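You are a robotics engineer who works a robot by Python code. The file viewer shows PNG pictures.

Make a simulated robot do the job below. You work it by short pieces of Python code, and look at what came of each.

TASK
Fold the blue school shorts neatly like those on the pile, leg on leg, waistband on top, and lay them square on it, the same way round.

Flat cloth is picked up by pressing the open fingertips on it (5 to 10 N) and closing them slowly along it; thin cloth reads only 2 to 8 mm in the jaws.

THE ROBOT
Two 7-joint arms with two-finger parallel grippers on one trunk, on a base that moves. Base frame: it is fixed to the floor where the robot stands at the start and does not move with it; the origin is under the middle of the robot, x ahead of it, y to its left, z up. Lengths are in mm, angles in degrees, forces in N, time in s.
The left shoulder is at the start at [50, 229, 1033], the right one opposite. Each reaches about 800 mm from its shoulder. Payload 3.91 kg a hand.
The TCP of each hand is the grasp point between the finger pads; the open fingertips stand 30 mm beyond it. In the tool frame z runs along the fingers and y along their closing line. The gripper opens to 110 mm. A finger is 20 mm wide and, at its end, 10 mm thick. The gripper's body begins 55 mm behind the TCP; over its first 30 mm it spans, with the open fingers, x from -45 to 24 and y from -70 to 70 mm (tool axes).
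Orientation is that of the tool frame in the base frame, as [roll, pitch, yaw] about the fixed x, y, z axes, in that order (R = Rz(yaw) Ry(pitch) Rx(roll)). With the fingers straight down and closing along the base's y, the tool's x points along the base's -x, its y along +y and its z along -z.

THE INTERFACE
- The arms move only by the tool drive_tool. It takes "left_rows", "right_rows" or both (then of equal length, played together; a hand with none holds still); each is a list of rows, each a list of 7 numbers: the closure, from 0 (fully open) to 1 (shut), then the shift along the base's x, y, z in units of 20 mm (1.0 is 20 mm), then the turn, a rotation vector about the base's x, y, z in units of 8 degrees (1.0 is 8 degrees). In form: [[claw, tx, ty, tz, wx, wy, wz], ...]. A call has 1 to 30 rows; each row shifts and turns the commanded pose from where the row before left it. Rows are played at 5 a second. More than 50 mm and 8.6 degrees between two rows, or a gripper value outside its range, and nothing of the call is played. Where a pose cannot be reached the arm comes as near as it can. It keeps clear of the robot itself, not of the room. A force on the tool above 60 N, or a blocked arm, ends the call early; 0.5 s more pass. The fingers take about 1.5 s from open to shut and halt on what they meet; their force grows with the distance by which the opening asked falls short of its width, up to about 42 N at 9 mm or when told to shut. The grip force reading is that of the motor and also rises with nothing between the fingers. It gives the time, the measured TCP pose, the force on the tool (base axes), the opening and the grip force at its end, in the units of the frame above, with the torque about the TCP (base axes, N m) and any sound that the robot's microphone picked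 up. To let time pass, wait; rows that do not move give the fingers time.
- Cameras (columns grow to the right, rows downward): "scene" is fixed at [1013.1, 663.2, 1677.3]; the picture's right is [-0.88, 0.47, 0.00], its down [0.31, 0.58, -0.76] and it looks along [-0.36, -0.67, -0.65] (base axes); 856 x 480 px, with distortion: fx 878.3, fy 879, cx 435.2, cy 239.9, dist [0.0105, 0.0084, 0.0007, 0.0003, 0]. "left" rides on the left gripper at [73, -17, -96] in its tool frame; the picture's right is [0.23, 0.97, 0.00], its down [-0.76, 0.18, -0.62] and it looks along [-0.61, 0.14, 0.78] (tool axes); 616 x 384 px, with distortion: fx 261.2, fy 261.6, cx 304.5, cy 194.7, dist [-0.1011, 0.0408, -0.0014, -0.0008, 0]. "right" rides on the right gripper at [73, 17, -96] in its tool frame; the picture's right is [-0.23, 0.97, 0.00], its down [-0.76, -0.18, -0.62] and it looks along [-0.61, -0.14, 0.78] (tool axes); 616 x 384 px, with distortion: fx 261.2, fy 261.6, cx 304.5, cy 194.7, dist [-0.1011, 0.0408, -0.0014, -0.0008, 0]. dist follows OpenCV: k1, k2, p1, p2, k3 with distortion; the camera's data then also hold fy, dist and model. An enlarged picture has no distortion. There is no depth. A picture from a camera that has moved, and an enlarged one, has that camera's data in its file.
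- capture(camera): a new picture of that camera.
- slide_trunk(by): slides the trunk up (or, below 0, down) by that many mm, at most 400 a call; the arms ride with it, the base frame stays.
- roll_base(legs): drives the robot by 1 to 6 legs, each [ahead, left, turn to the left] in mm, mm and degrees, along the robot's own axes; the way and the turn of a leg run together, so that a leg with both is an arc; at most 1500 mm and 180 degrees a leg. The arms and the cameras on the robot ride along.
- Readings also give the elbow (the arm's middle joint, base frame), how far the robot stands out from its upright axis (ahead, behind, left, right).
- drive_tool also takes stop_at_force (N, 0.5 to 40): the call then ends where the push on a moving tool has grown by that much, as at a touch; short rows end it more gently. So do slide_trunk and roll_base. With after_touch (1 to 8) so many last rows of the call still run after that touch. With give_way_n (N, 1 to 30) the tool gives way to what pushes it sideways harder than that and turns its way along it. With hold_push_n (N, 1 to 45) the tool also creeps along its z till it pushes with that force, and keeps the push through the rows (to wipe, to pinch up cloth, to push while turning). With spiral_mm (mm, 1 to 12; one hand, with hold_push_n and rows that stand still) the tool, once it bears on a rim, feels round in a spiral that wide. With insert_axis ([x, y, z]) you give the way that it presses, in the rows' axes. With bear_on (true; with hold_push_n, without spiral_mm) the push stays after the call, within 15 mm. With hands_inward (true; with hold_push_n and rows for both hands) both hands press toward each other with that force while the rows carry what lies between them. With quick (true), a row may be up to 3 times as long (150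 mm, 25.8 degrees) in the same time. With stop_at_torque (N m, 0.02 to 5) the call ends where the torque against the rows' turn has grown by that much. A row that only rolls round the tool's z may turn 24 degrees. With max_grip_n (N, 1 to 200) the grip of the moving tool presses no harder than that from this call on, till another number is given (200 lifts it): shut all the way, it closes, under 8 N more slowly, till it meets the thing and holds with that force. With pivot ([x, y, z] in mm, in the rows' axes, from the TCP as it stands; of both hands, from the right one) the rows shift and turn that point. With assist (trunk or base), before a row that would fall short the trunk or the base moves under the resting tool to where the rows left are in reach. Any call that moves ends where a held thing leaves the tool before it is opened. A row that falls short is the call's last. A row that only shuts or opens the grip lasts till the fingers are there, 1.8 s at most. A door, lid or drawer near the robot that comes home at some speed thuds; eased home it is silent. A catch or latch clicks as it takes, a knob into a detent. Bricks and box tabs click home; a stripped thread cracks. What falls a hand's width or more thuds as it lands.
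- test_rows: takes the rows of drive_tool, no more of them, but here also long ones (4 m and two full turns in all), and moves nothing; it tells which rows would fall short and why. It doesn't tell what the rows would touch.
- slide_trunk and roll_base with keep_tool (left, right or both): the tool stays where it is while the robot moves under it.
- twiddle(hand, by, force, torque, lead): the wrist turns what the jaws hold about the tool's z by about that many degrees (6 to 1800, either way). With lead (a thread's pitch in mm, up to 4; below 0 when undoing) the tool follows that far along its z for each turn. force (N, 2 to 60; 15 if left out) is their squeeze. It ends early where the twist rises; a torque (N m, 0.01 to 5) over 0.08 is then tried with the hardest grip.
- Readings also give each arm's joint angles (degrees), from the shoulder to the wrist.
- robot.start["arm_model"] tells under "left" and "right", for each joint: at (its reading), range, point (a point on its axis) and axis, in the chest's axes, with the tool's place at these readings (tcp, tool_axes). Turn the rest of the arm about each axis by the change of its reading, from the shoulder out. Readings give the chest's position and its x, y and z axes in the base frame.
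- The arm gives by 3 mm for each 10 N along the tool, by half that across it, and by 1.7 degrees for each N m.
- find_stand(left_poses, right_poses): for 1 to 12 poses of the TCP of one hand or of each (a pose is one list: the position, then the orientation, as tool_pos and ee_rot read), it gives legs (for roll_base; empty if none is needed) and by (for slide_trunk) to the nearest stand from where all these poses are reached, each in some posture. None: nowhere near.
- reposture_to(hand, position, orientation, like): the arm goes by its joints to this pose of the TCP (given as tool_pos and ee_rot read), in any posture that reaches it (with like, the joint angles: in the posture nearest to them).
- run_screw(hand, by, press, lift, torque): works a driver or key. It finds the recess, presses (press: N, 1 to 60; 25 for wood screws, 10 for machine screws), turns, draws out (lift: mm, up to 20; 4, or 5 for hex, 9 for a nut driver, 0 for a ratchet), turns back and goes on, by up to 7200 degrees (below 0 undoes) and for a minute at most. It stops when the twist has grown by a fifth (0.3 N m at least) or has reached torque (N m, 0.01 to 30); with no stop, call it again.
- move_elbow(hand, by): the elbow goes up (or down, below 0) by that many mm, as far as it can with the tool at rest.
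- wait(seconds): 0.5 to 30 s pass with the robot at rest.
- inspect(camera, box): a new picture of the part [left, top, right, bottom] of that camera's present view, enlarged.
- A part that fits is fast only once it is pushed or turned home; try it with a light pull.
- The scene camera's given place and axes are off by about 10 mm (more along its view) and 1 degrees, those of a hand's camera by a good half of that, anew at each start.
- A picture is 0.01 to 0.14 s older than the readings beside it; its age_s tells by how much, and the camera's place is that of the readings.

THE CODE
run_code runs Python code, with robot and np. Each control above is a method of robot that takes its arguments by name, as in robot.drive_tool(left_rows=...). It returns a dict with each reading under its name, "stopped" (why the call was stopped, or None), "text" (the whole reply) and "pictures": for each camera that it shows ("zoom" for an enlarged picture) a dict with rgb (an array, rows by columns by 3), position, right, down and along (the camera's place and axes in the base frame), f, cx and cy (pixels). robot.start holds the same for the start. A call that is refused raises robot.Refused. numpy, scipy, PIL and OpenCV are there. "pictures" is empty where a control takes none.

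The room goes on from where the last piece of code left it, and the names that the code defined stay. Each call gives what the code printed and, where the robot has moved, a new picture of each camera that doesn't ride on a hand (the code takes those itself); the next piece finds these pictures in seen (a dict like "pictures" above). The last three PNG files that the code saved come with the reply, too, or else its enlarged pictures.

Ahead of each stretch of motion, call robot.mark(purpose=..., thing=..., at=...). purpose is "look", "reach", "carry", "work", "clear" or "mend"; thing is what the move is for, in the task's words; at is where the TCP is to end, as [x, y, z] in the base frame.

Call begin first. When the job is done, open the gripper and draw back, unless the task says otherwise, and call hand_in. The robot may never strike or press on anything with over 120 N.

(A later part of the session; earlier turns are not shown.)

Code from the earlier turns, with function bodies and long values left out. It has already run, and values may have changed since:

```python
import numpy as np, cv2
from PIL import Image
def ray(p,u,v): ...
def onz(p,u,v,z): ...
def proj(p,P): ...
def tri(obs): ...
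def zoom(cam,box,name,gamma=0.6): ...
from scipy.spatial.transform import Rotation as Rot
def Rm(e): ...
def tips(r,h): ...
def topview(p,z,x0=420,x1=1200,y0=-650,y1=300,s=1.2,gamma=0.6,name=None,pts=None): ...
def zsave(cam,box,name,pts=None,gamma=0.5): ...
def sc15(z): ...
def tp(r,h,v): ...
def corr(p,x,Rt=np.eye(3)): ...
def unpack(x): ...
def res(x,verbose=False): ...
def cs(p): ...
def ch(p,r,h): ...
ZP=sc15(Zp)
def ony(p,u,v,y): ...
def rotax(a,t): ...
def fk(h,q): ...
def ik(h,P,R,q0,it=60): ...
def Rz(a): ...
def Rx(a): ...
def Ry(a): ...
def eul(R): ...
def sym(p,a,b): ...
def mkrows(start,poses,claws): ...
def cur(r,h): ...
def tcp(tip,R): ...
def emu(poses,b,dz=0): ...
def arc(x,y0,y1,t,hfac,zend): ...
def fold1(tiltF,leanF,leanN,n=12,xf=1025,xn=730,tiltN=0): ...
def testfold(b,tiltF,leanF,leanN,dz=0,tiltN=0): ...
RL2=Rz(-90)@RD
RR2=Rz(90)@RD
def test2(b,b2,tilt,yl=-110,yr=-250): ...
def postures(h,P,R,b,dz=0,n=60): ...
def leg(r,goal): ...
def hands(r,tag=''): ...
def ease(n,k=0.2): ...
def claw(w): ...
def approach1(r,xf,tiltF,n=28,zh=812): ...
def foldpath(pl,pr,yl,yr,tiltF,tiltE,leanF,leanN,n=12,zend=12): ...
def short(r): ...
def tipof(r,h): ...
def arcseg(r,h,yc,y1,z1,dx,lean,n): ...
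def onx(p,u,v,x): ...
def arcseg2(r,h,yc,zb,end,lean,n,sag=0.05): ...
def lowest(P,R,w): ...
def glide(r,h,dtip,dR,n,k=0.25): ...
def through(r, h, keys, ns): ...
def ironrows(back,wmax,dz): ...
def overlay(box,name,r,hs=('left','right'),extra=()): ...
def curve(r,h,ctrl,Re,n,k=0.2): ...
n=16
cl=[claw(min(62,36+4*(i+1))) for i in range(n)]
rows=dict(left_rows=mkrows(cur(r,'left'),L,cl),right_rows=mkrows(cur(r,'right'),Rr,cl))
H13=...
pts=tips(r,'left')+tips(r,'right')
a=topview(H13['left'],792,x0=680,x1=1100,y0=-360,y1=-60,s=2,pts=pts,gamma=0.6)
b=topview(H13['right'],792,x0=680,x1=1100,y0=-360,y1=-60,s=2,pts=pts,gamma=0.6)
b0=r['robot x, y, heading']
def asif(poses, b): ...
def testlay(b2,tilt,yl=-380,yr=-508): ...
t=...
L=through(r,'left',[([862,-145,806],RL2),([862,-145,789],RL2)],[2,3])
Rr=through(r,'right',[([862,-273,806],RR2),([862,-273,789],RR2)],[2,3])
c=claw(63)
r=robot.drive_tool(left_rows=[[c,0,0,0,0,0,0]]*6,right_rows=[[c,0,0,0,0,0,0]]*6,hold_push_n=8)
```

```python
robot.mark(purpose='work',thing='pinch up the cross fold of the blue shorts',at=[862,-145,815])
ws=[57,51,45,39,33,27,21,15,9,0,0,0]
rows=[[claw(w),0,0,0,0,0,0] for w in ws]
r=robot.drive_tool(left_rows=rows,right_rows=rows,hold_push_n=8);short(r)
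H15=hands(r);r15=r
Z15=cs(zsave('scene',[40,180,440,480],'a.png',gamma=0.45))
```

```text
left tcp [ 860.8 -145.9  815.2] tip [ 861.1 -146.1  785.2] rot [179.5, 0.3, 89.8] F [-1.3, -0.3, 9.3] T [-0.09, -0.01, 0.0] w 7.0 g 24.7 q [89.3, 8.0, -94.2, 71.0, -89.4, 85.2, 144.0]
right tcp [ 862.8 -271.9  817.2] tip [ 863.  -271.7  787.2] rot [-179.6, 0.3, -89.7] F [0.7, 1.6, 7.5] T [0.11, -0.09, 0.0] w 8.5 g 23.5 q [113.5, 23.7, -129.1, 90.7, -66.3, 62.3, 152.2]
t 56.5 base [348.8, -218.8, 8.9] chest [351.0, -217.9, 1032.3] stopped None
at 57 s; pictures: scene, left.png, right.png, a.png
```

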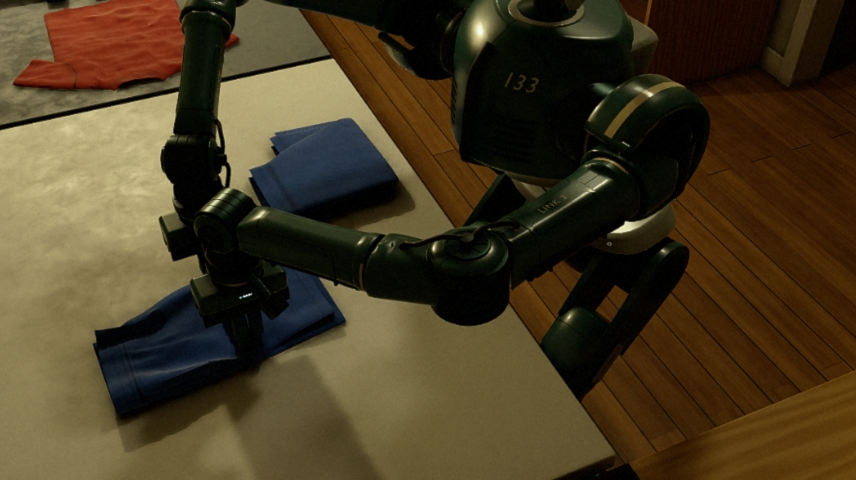

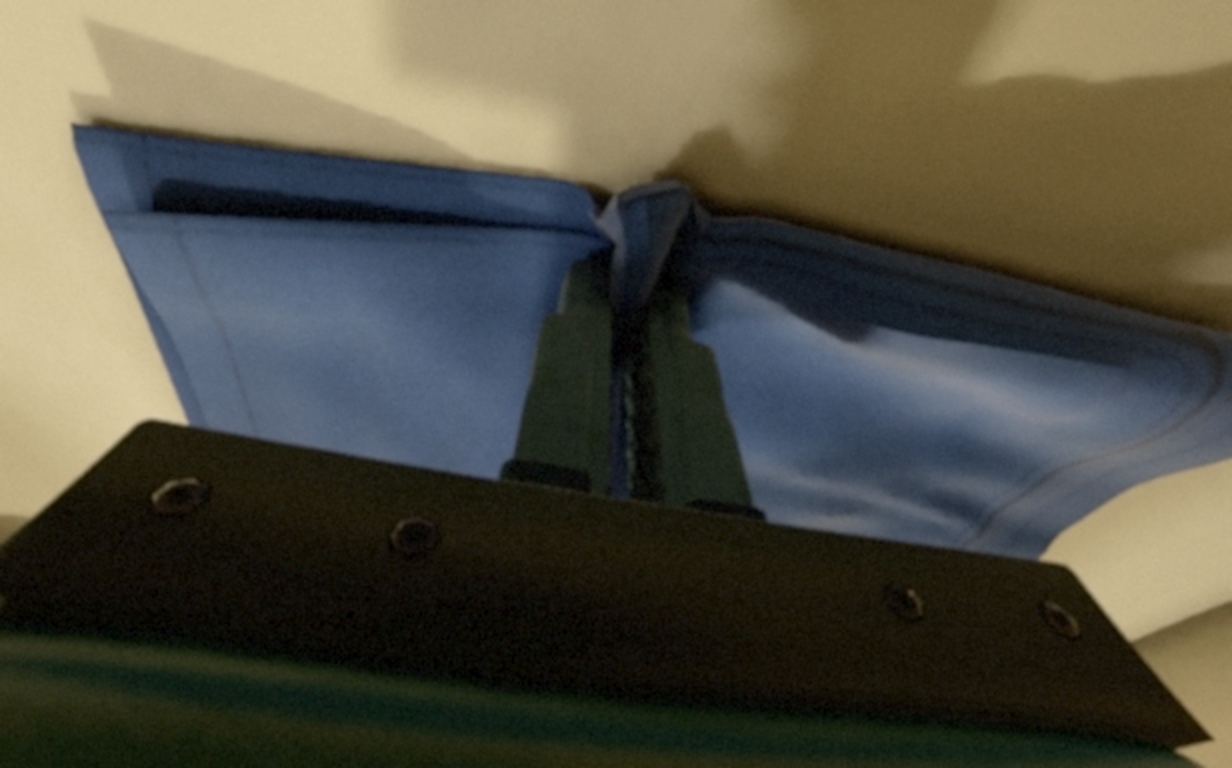

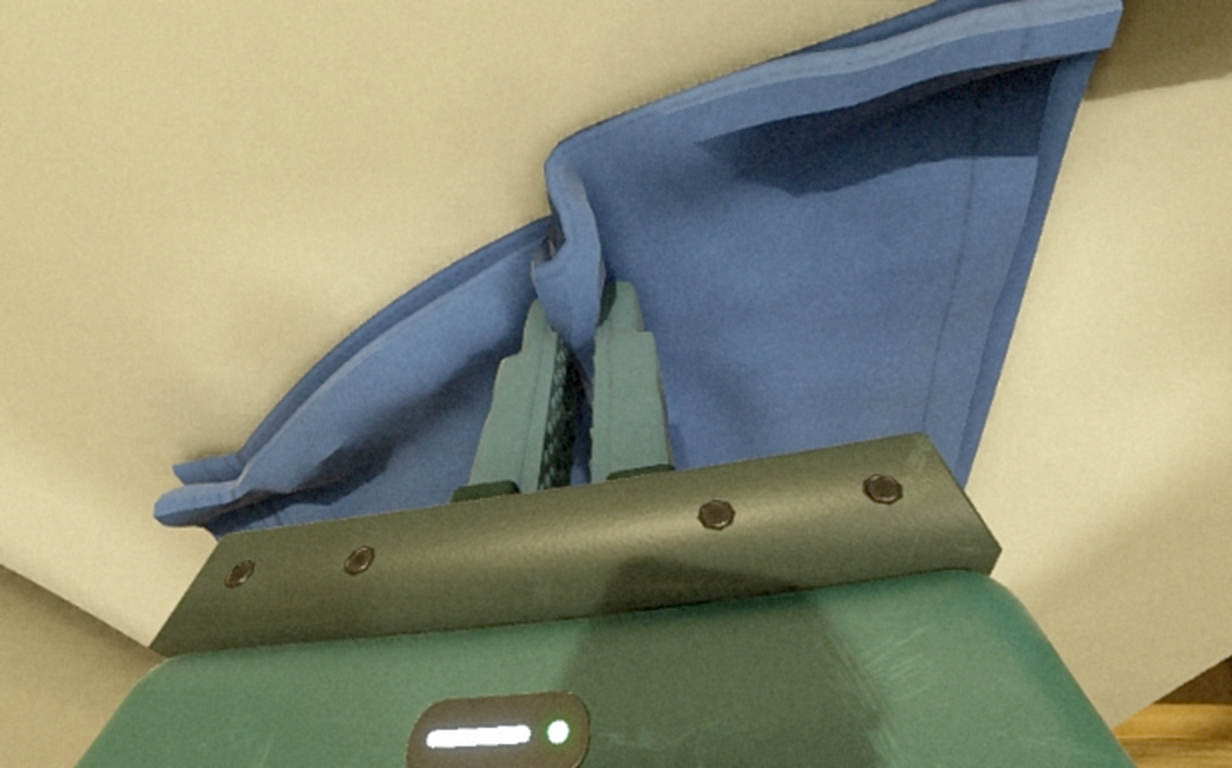

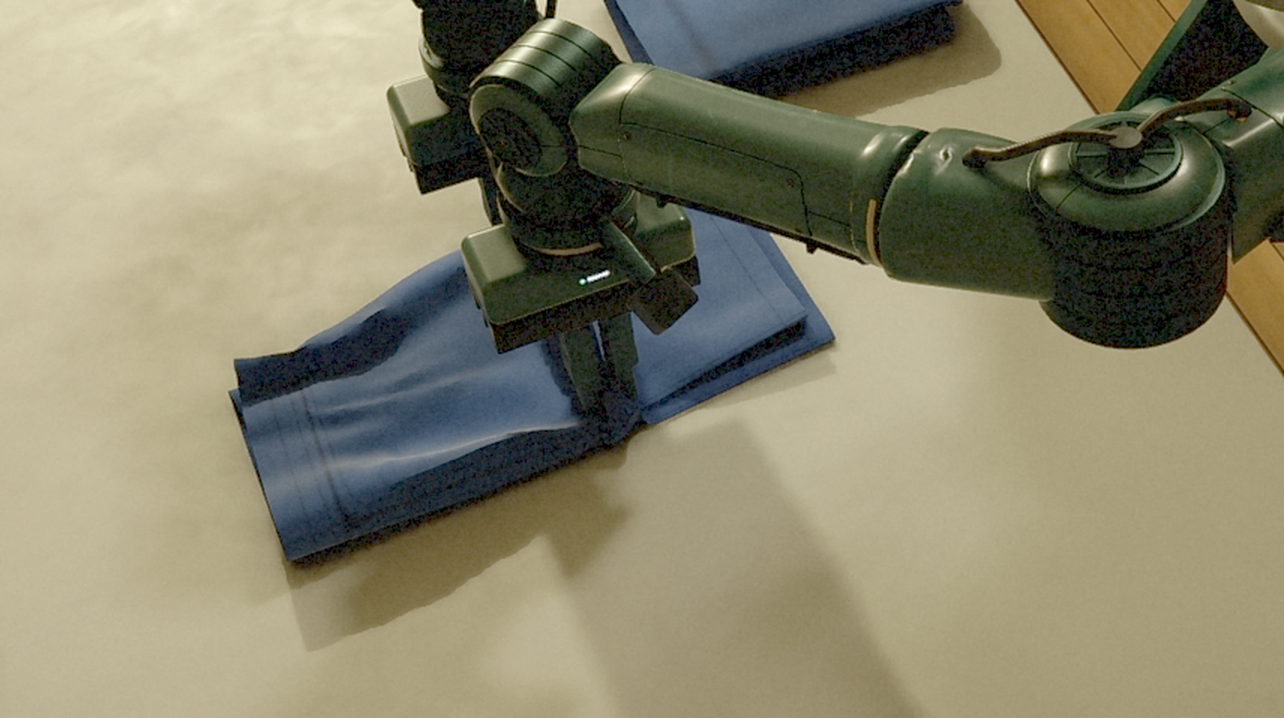

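```python
robot.mark(purpose='carry',thing='blue shorts to the pile',at=[545,-382,845])
L=glide(r,'left',[0,0,75],np.eye(3),8);Rr=glide(r,'right',[-1.5,0,73],np.eye(3),8)
r=robot.drive_tool(left_rows=mkrows(cur(r,'left'),L,[1]*8),right_rows=mkrows(cur(r,'right'),Rr,[1]*8));short(r)
H16=hands(r);r16=r
Z16=cs(zsave('scene',[40,180,440,480],'a.png',gamma=0.45))
```

```text
left tcp [ 861.9 -145.4  885.9] tip [ 862.1 -145.5  855.9] rot [179.7, 0.1, 89.9] F [-0.1, -1.5, -0.7] T [-0.07, -0.01, 0.0] w 7.0 g 23.2 q [95.6, 7.8, -90.4, 70.4, -85.0, 91.9, 143.7]
right tcp [ 860.1 -272.9  885. ] tip [ 860.  -272.9  855. ] rot [179.9, 0.0, -89.6] F [-0.3, 1.9, -0.5] T [0.05, -0.06, -0.01] w 8.2 g 22.8 q [120.1, 25.2, -125.5, 90.9, -61.5, 70.5, 150.5]
t 58.5 base [348.8, -218.8, 8.9] chest [352.0, -217.9, 1032.3] stopped None
at 59 s; pictures: scene, left.png, right.png, a.png
```

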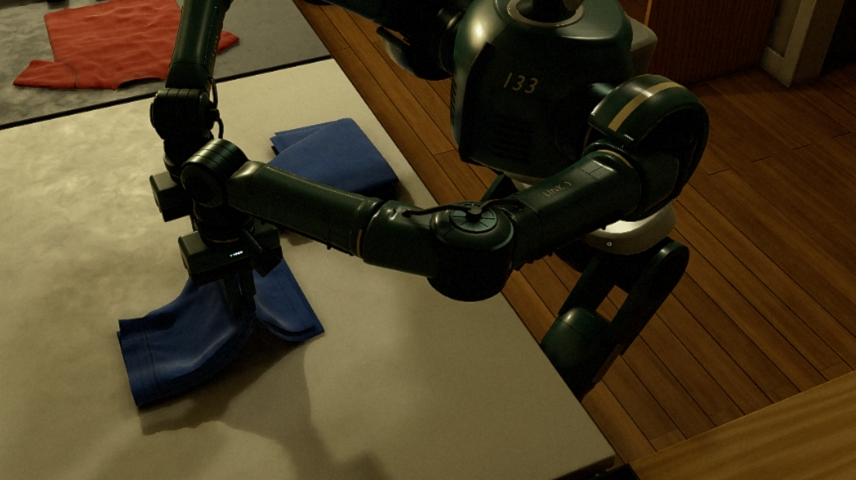

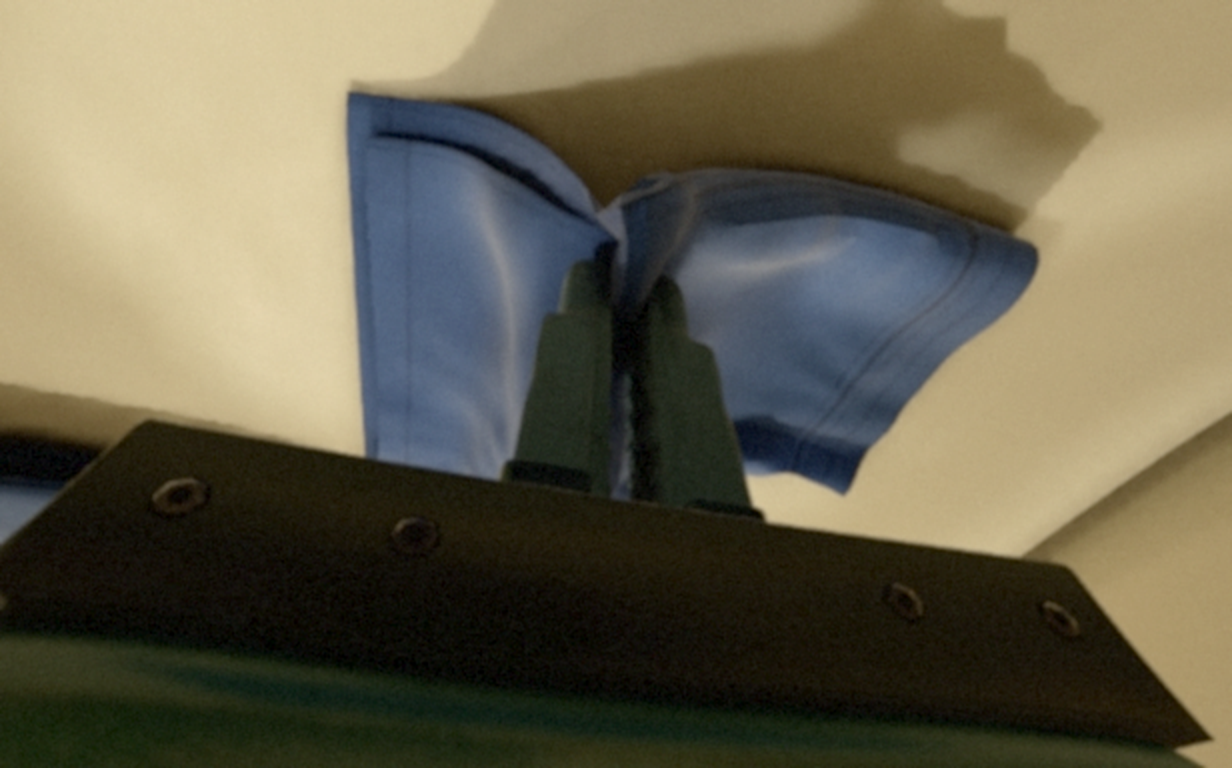

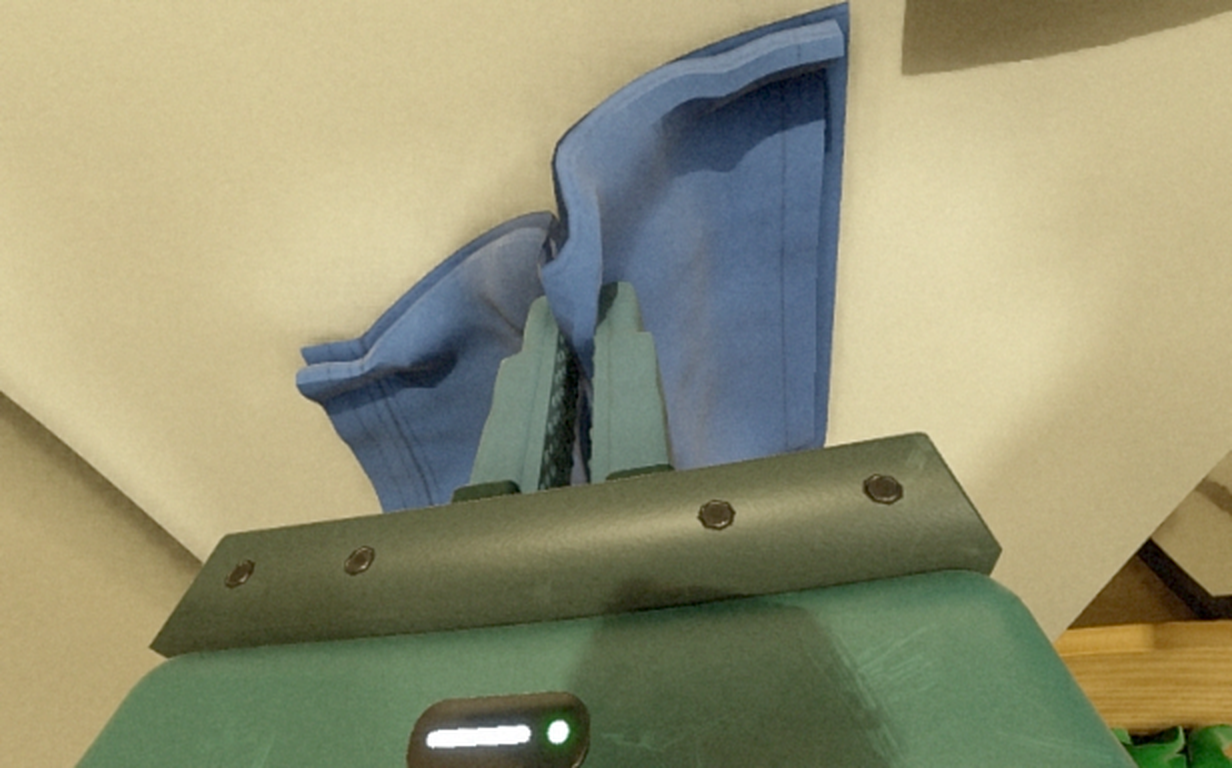

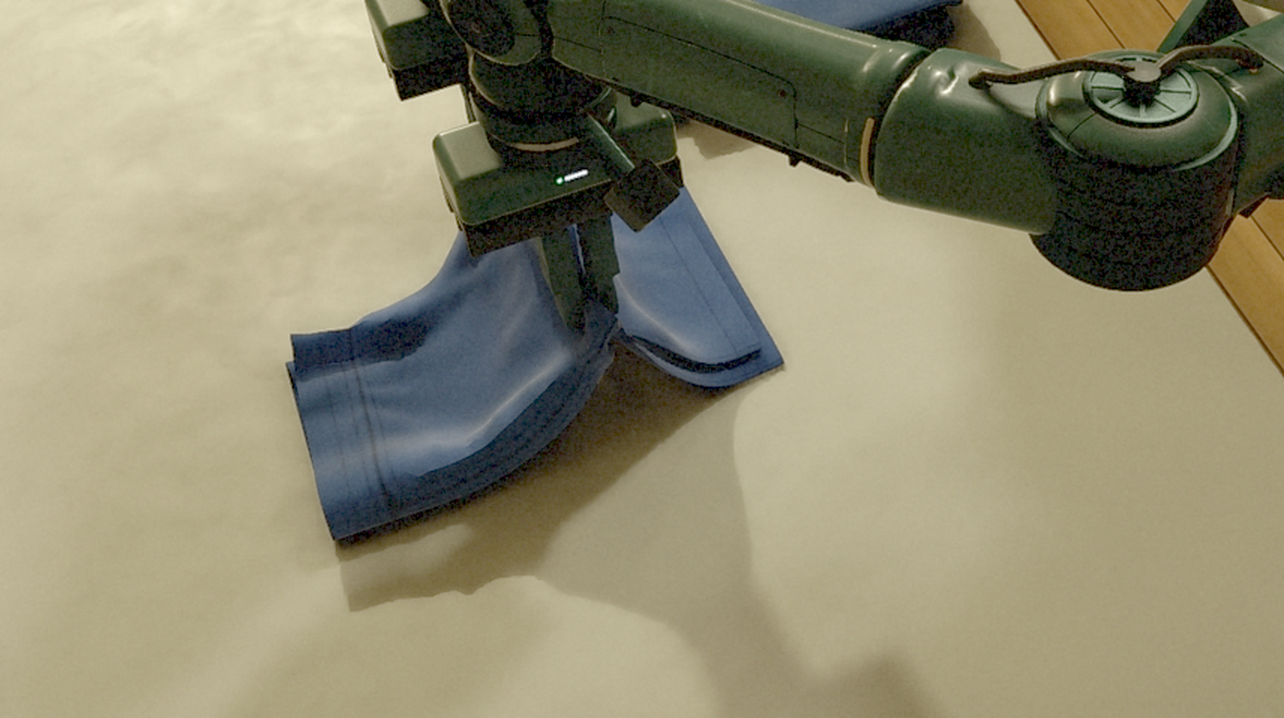

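```python
b0=r['robot x, y, heading'];BG=(15,-443,0)
YL,YR=-379.5,-506
def pairpath(r,keys,ns):
    # keys: (centre tip xyz, yaw of the pair, tilt)
    out={}
    for h,R2,sg in(('left',RL2,1),('right',RR2,-1)):
        ks=[(np.array(cn,float)+Rz(yaw)@[0,sg*(YL-YR)/2,0],Rz(yaw)@Ry(-tl)@R2) for cn,yaw,tl in keys]
        out[h]=through(r,h,ks,ns)
    return out
cEnd=asif([(np.array([705,-443,1025.]),np.eye(3))],BG)[0][0];print(cEnd)
pp=pairpath(r,[([862,-209,950],0,6),([900,-190,1005],3,17),(cEnd,b0[2],38)],[6,5,8])
rows={h+'_rows':mkrows(cur(r,h),pp[h],[1]*30) for h in pp}
print(robot.test_rows(**rows)['text'])
for tl in (55,58,60):
    full={}
    for h,R2,y in (('left',RL2,YL),('right',RR2,YR)):
        Rt=Ry(-tl)@R2;Rh=Ry(-45)@R2
        ps=pp[h][2::4]+asif([(tcp([715,y,945],Rh),Rh),(tcp([640,y,880],Rt),Rt),(tcp([569,y,826],Rt),Rt),(tcp([569,y,832],Rt)-45*Rt[:,2],Rt)],BG)
        full[h+'_rows']=mkrows(cur(r,h),ps,[1]*30)
    print(tl,robot.test_rows(**full)['text'][:400])
```

```text
[1030.49 -112.05 1025.  ]
every row is in reach
55 every row is in reach
58 left hand would fall short: row 8 (row 8: joint 5, 7 at its end (1 is at the shoulder); short by 13.0 mm and 1.0 degrees; another posture of the arm reaches the last pose; with assist the robot looks for a place from which the rows are in reach)
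right hand would fall short: row 8 (row 8: joint 5, 7 at its end (1 is at the shoulder); short by 13.0 mm and 1.0 degrees; another posture of the arm reac
60 left hand would fall short: row 8, 9 (row 8: joint 5, 7 at its end (1 is at the shoulder); short by 35.0 mm and 1.0 degrees; another posture of the arm reaches the last pose; with assist the robot looks for a place from which the rows are in reach)
right hand would fall short: row 8, 9 (row 8: joint 5, 7 at its end (1 is at the shoulder); short by 35.0 mm and 1.0 degrees; another posture of the ar
at 59 s; pictures: scene
```

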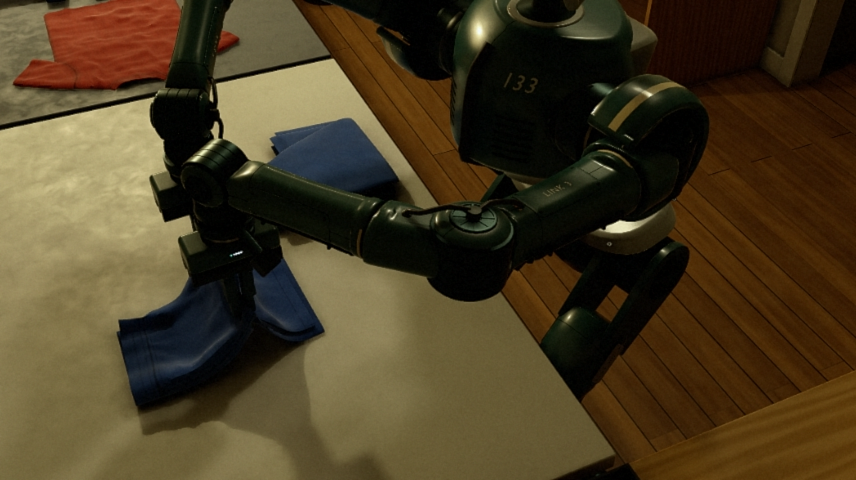

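```python
for dz in (-120,-60,60,120):
  for tl in (62,70):
    full={}
    for h,R2,y in (('left',RL2,YL),('right',RR2,YR)):
        Rt=Ry(-tl)@R2;Rh=Ry(-48)@R2
        ps=pp[h][2::4]+asif([(tcp([715,y,945-dz],Rh),Rh),(tcp([640,y,880-dz],Rt),Rt),(tcp([569,y,826-dz],Rt),Rt),(tcp([569,y,832-dz],Rt)-45*Rt[:,2],Rt)],BG)
        full[h+'_rows']=mkrows(cur(r,h),ps,[1]*30)
    print(dz,tl,robot.test_rows(**full)['text'][:130])
```

```text
-120 62 every row is in reach
-120 70 left hand would fall short: row 8 (row 8: joint 5, 7 at its end (1 is at the shoulder); short by 12.0 mm and 1.0 degrees; another 
-60 62 every row is in reach
-60 70 left hand would fall short: row 8, 9 (row 8: joint 5, 7 at its end (1 is at the shoulder); short by 86.0 mm and 1.0 degrees; anoth
60 62 left hand would fall short: row 7, 8, 9 (row 7: joint 5, 7 at its end (1 is at the shoulder); short by 13.0 mm and 2.0 degrees; an
60 70 left hand would fall short: row 7, 8, 9 (row 7: joint 5, 7 at its end (1 is at the shoulder); short by 38.0 mm and 8.0 degrees; an
120 62 left hand would fall short: row 7, 8, 9 (row 7: joint 5, 7 at its end (1 is at the shoulder); short by 35.0 mm and 5.0 degrees; an
120 70 left hand would fall short: row 7, 8, 9 (row 7: joint 5, 7 at its end (1 is at the shoulder); short by 56.0 mm and 11.0 degrees; a
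at 59 s; pictures: scene
```

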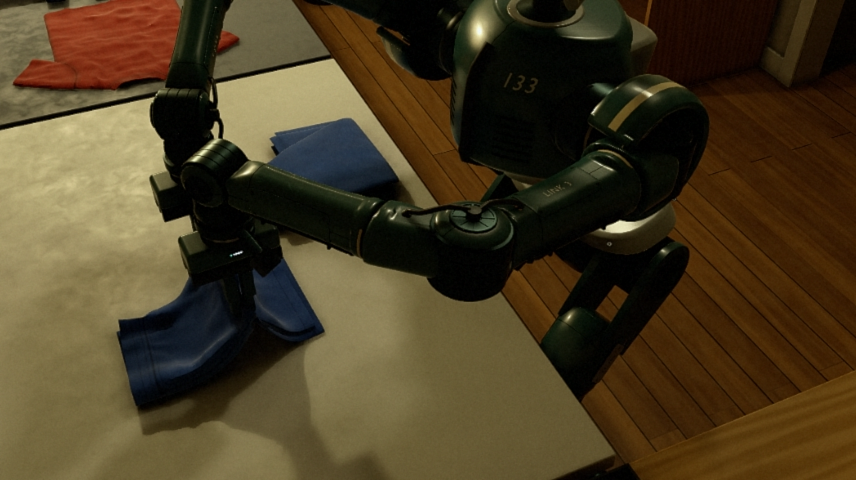

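```python
r=robot.drive_tool(**rows);short(r)
H17=hands(r);r17=r
```

```text
left tcp [1002.9  -52.4 1048.3] tip [1021.1  -49.6 1024.6] rot [142.1, 0.3, 99.0] F [-0.3, -1.8, -0.6] T [-0.09, -0.01, -0.02] w 6.5 g 22.6 q [108.3, 11.1, -89.9, 57.8, -104.5, 76.7, 138.8]
right tcp [1022.7 -177.  1048.2] tip [1040.9 -174.2 1024.5] rot [-142.2, -0.1, -81.1] F [-0.8, 1.2, -1.2] T [0.11, -0.05, 0.06] w 8.0 g 22.1 q [122.8, 6.6, -120.6, 57.2, -76.3, 61.3, 138.3]
t 62.8 base [348.8, -218.8, 8.9] chest [352.1, -217.8, 1032.4] stopped None
at 63 s; pictures: scene, left.png, right.png
```

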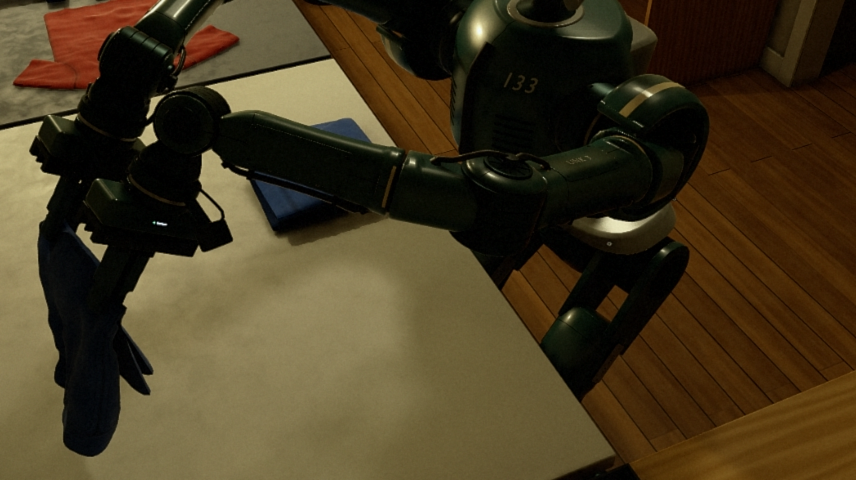

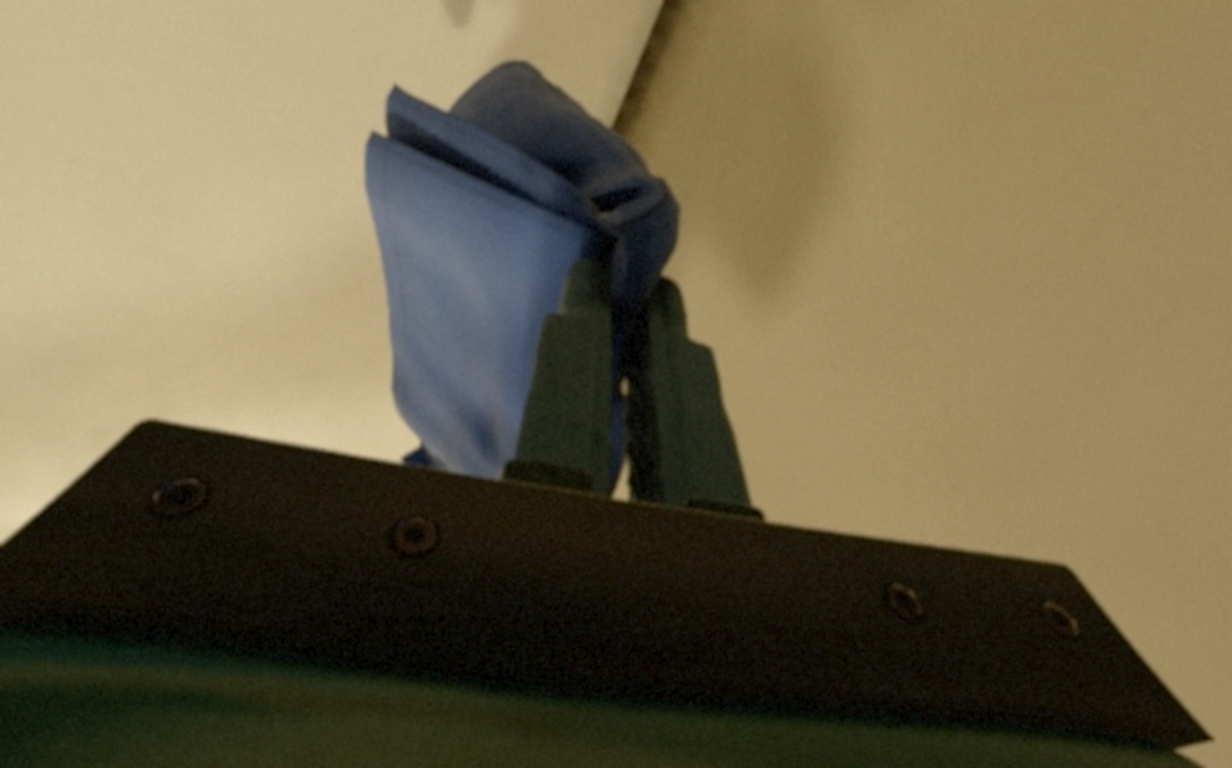

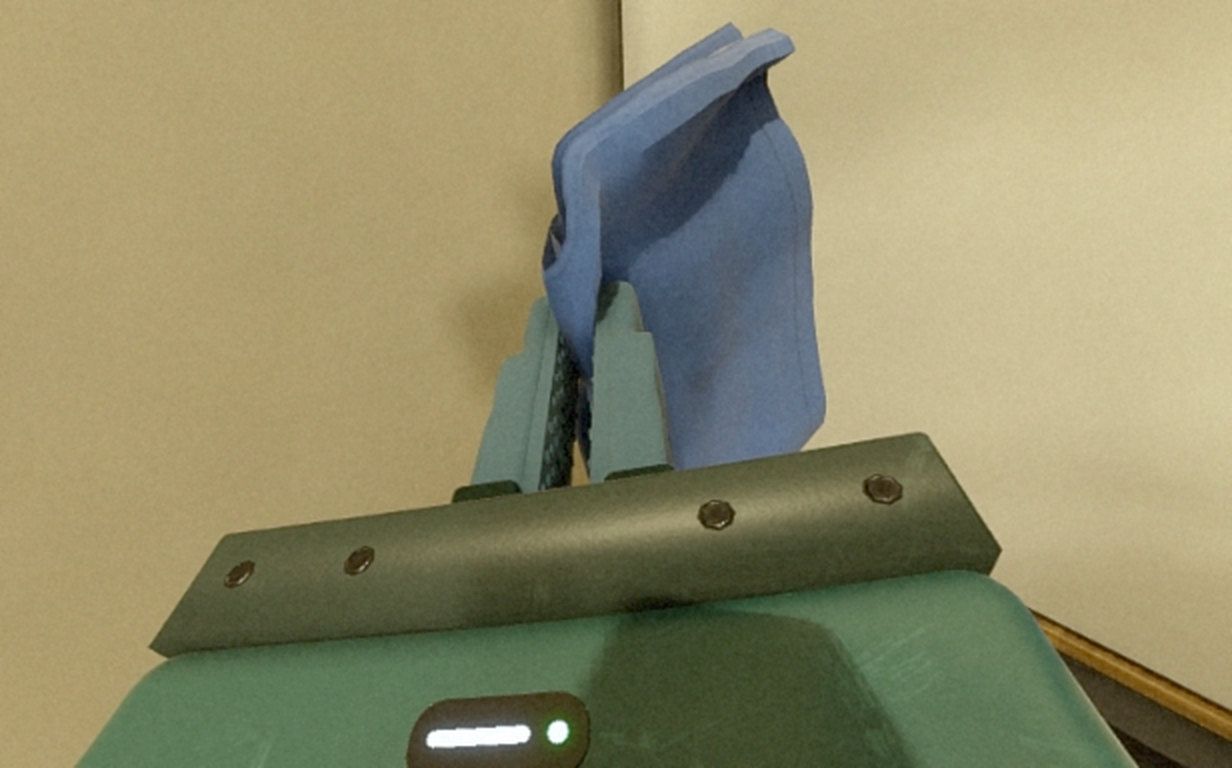

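```python
Z17=cs(zsave('scene',[0,200,260,470],'a.png',gamma=0.38))
S17=cs(seen['scene'])
ctr=(tipof(r,'left')+tipof(r,'right'))/2
def rel(P): return (Rz(-8.9)@(P-ctr+[4.5,0,0])).round()
for n,obs in {'hem top leg inner':[(S17,152,372),(H17['left'],374/2,133/2)],'hem low leg inner':[(S17,148,393),(H17['left'],394/2,86/2)],'waist fold':[(S17,88,455),(H17['left'],515/2,62/2)]}.items():
    P,e=tri(obs);print(n,P,e,rel(P))
```

```text
hem top leg inner [990.7 -45.  914.3] [3.5, 3.5] [ -25.   72. -110.]
hem low leg inner [1001.4  -31.5  898.7] [3.0, 3.0] [ -12.   83. -126.]
waist fold [1077.1  -15.6  853.3] [0.1, 0.1] [  65.   87. -171.]
at 66 s; pictures: a.png
```

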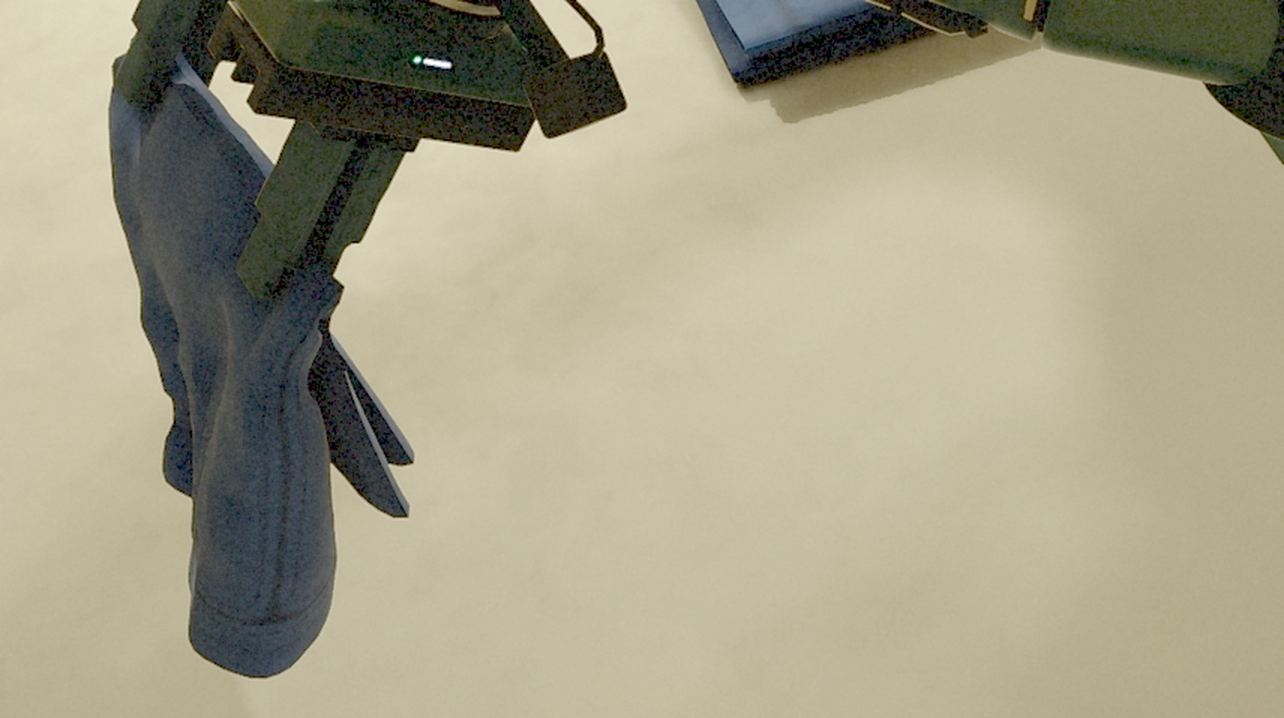

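```python
r=robot.roll_base(legs=[leg(r,(12,-444,0))]);short(r)
H18=hands(r);r18=r
Z18=cs(zsave('scene',[150,0,450,260],'a.png',gamma=0.42))
```

```text
left tcp [ 680.7 -379.1 1048.8] tip [ 699.1 -379.2 1025.1] rot [142.1, 0.3, 90.0] F [-0.3, -2.1, -0.2] T [-0.12, 0.08, 0.0] w 6.5 g 22.4 q [108.3, 11.2, -89.9, 57.9, -104.5, 76.7, 138.8]
right tcp [ 680.2 -505.4 1048.7] tip [ 698.6 -505.4 1025. ] rot [-142.1, 0.0, -90.1] F [-0.7, 1.8, -1.0] T [0.1, -0.05, 0.08] w 8.0 g 21.6 q [122.9, 6.7, -120.6, 57.4, -76.4, 61.2, 138.4]
t 68.8 base [14.8, -440.8, -0.6] chest [12.3, -440.2, 1032.4] stopped None
at 70 s; pictures: scene, left.png, right.png, a.png
```

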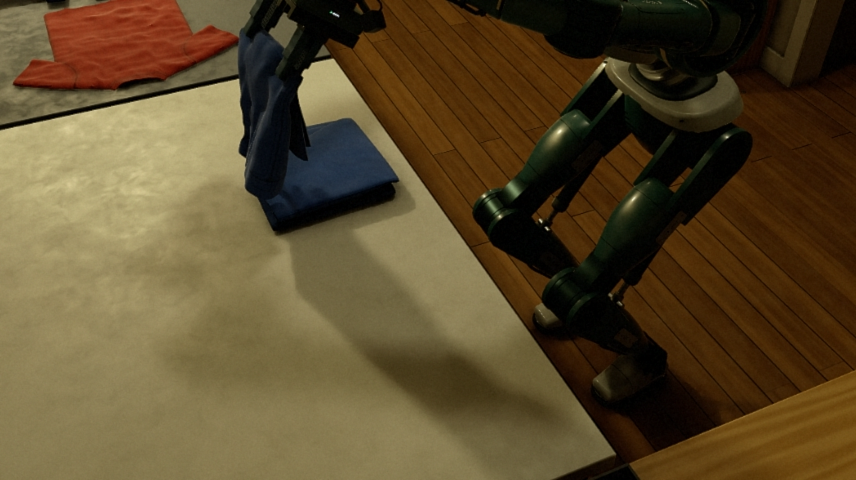

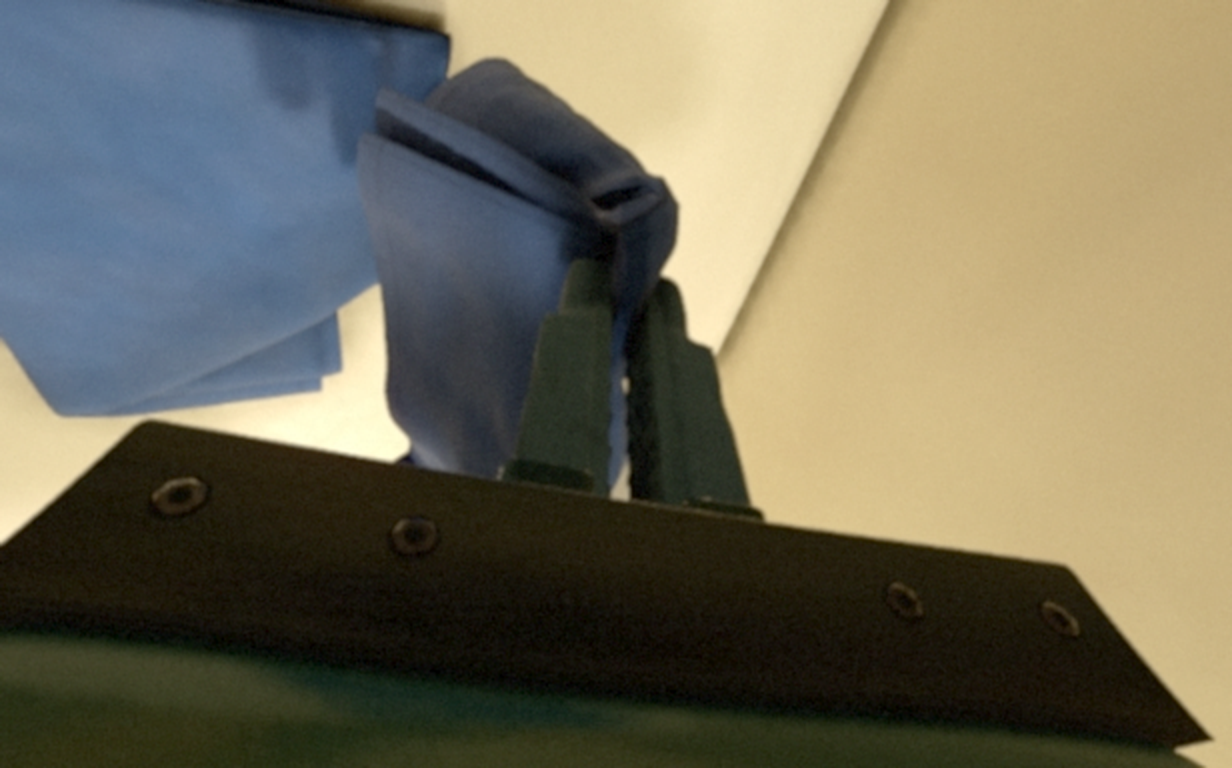

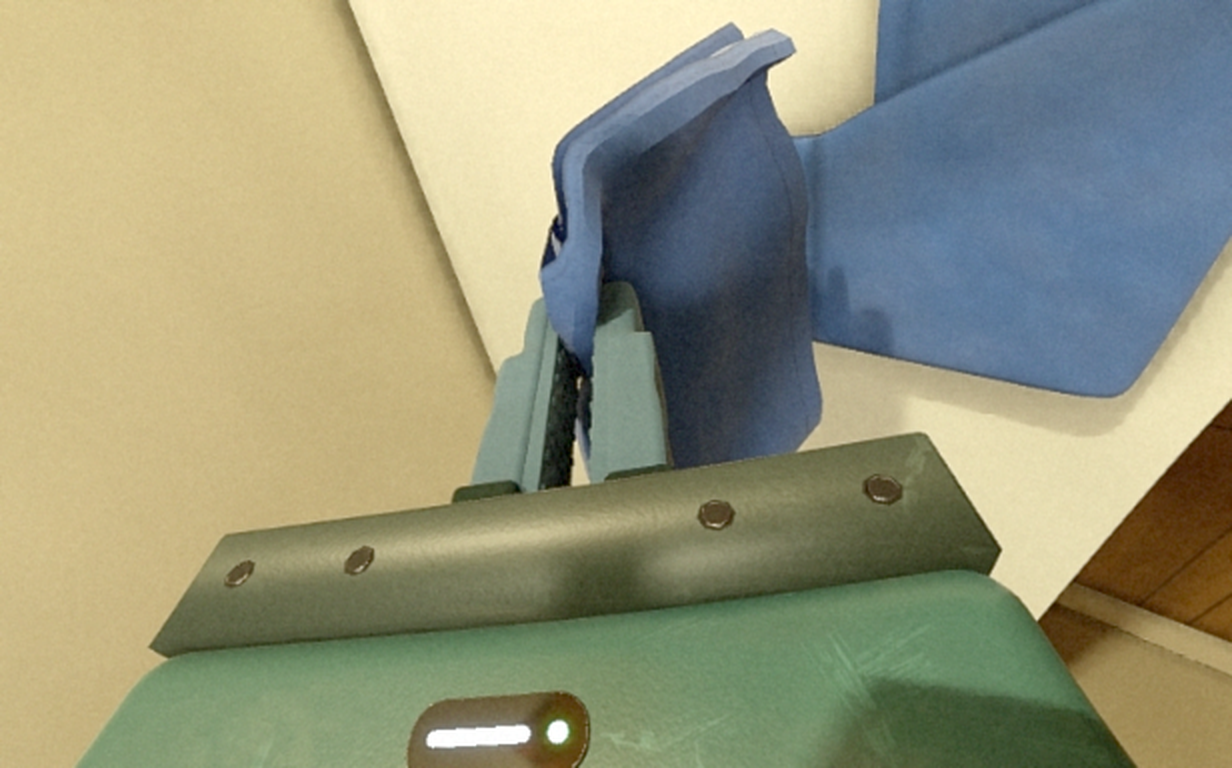

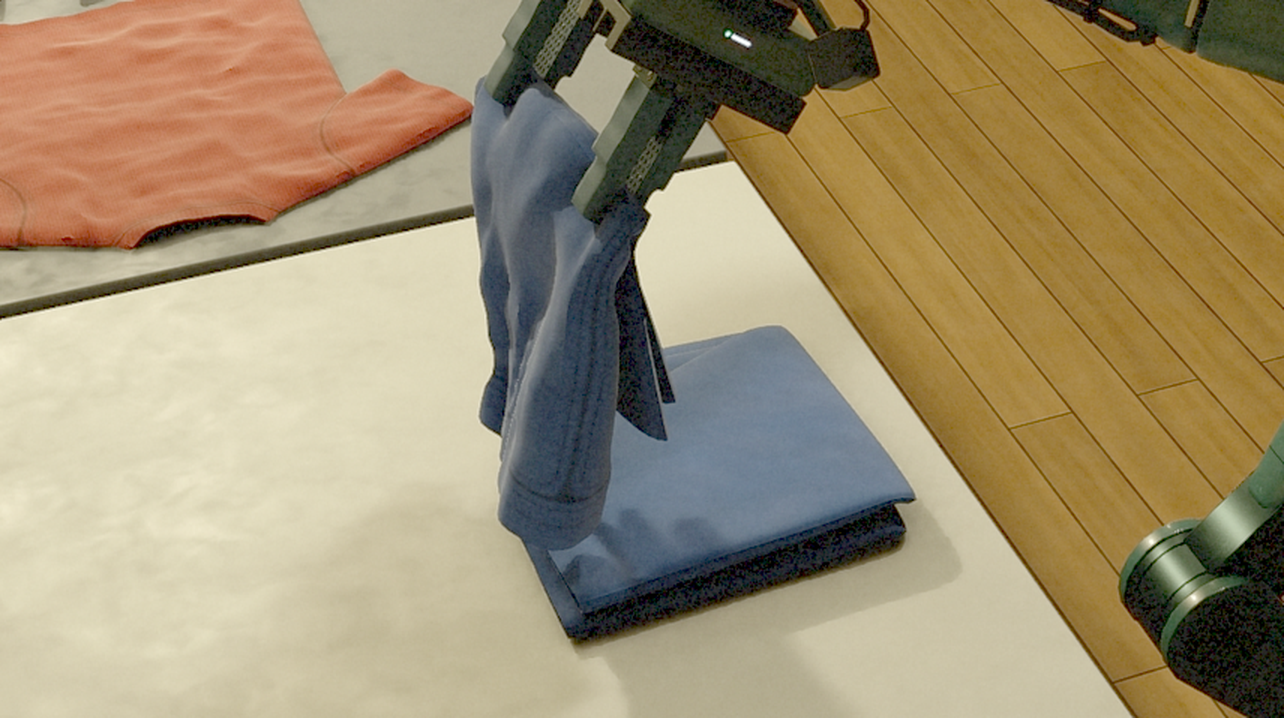

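```python
for n,obs in {'waist centre':[(cs(ZP),383,600),(H18['left'],448/2,37/2)],'hem':[(cs(ZP),335,156),(H18['left'],341/2,372/2)],'fold side':[(cs(ZP),780,44),(H18['left'],60/2,414/2)],'fold centre':[(cs(ZP),1052,390),(H18['right'],1125/2,394/2)]}.items():
    print(n,tri(obs),onz(obs[1][0],obs[1][1],obs[1][2],808).round())
YL,YR=-379.5,-505.5
def laykeys(tl,dz=0):
    return [([738,-442.5,1020],0,tl-2)],[([712,-442.5,916+dz],0,tl),([680,-442.5,897+dz],0,tl),([636,-442.5,863+dz],0,tl),([598,-442.5,838+dz],0,tl),([570,-442.5,826+dz],0,tl)]
for tl,dz in [(62,80),(64,80),(60,80),(65,100)]:
    A,B=laykeys(tl,dz)
    pp=pairpath(r,A+[([738,-442.5,940+dz],0,tl-2)]+B+[([570-40,-442.5,826+dz+26],0,tl)],[4,1,2,2,3,3,2,2])
    print(tl,dz,robot.test_rows(**{h+'_rows':mkrows(cur(r,h),pp[h],[1]*30) for h in pp})['text'][:200])
```

```text
waist centre (array([ 741.7, -351.7,  806. ]), [4.4, 4.4]) [ 745. -354.  808.]
hem (array([ 677.6, -562.5,  801.5]), [4.1, 4.1]) [ 679. -562.  808.]
fold side (array([ 532.2, -555.5,  799. ]), [3.7, 3.7]) [ 537. -550.  808.]
fold centre (array([ 535.1, -350.6,  801.9]), [1.5, 1.5]) [ 538. -356.  808.]
62 80 every row is in reach
64 80 every row is in reach
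60 80 every row is in reach
65 100 every row is in reach
at 72 s; pictures: scene
```

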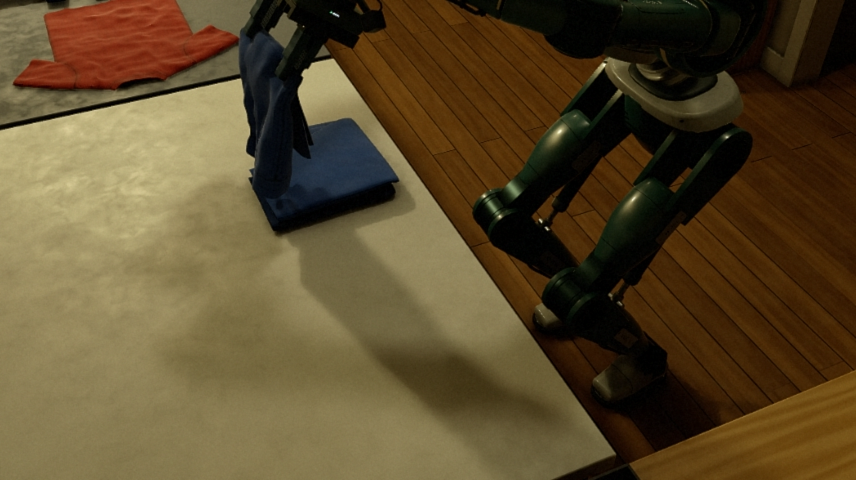

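```python
YC=-449
pp=pairpath(r,[([735,YC,1018],0,62)],[7])
r=robot.drive_tool(**{h+'_rows':mkrows(cur(r,h),pp[h],[1]*30) for h in pp});short(r)
r=robot.slide_trunk(by=-80);short(r)
H19=hands(r);r19=r
Z19=cs(zsave('scene',[150,30,450,290],'a.png',gamma=0.42))
```

```text
left tcp [ 708.4 -386.6 1032.2] tip [ 734.9 -386.7 1018.1] rot [118.0, 0.1, 89.8] F [-0.7, -1.8, -0.1] T [-0.06, 0.12, 0.07] w 6.5 g 22.1 q [105.0, 15.8, -97.2, 72.4, -132.0, 61.1, 161.1]
right tcp [ 708.6 -511.8 1031.4] tip [ 735.1 -511.7 1017.3] rot [-118.0, 0.1, -89.9] F [-0.6, 1.0, -1.2] T [0.07, -0.03, 0.09] w 8.0 g 20.9 q [120.0, 12.4, -122.7, 73.6, -117.4, 47.0, 171.5]
t 73.5 base [14.4, -441.1, -0.6] chest [12.0, -440.4, 1032.6] stopped None
left tcp [ 708.1 -386.2  952.8] tip [ 734.6 -386.3  938.8] rot [117.9, 0.1, 89.9] F [-1.3, -1.9, 0.2] T [-0.05, 0.05, 0.08] w 6.5 g 21.6 q [105.5, 15.7, -97.9, 72.3, -131.5, 60.8, 161.3]
right tcp [ 707.8 -511.5  952.9] tip [ 734.3 -511.5  938.8] rot [-118.0, 0.0, -89.9] F [-0.7, 0.9, -0.6] T [0.07, -0.01, 0.08] w 8.0 g 20.7 q [120.1, 12.4, -122.5, 73.6, -117.2, 47.1, 171.2]
t 75.0 base [14.4, -441.0, -0.6] chest [11.8, -440.4, 951.9] stopped None
at 75 s; pictures: scene, left.png, right.png, a.png
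```

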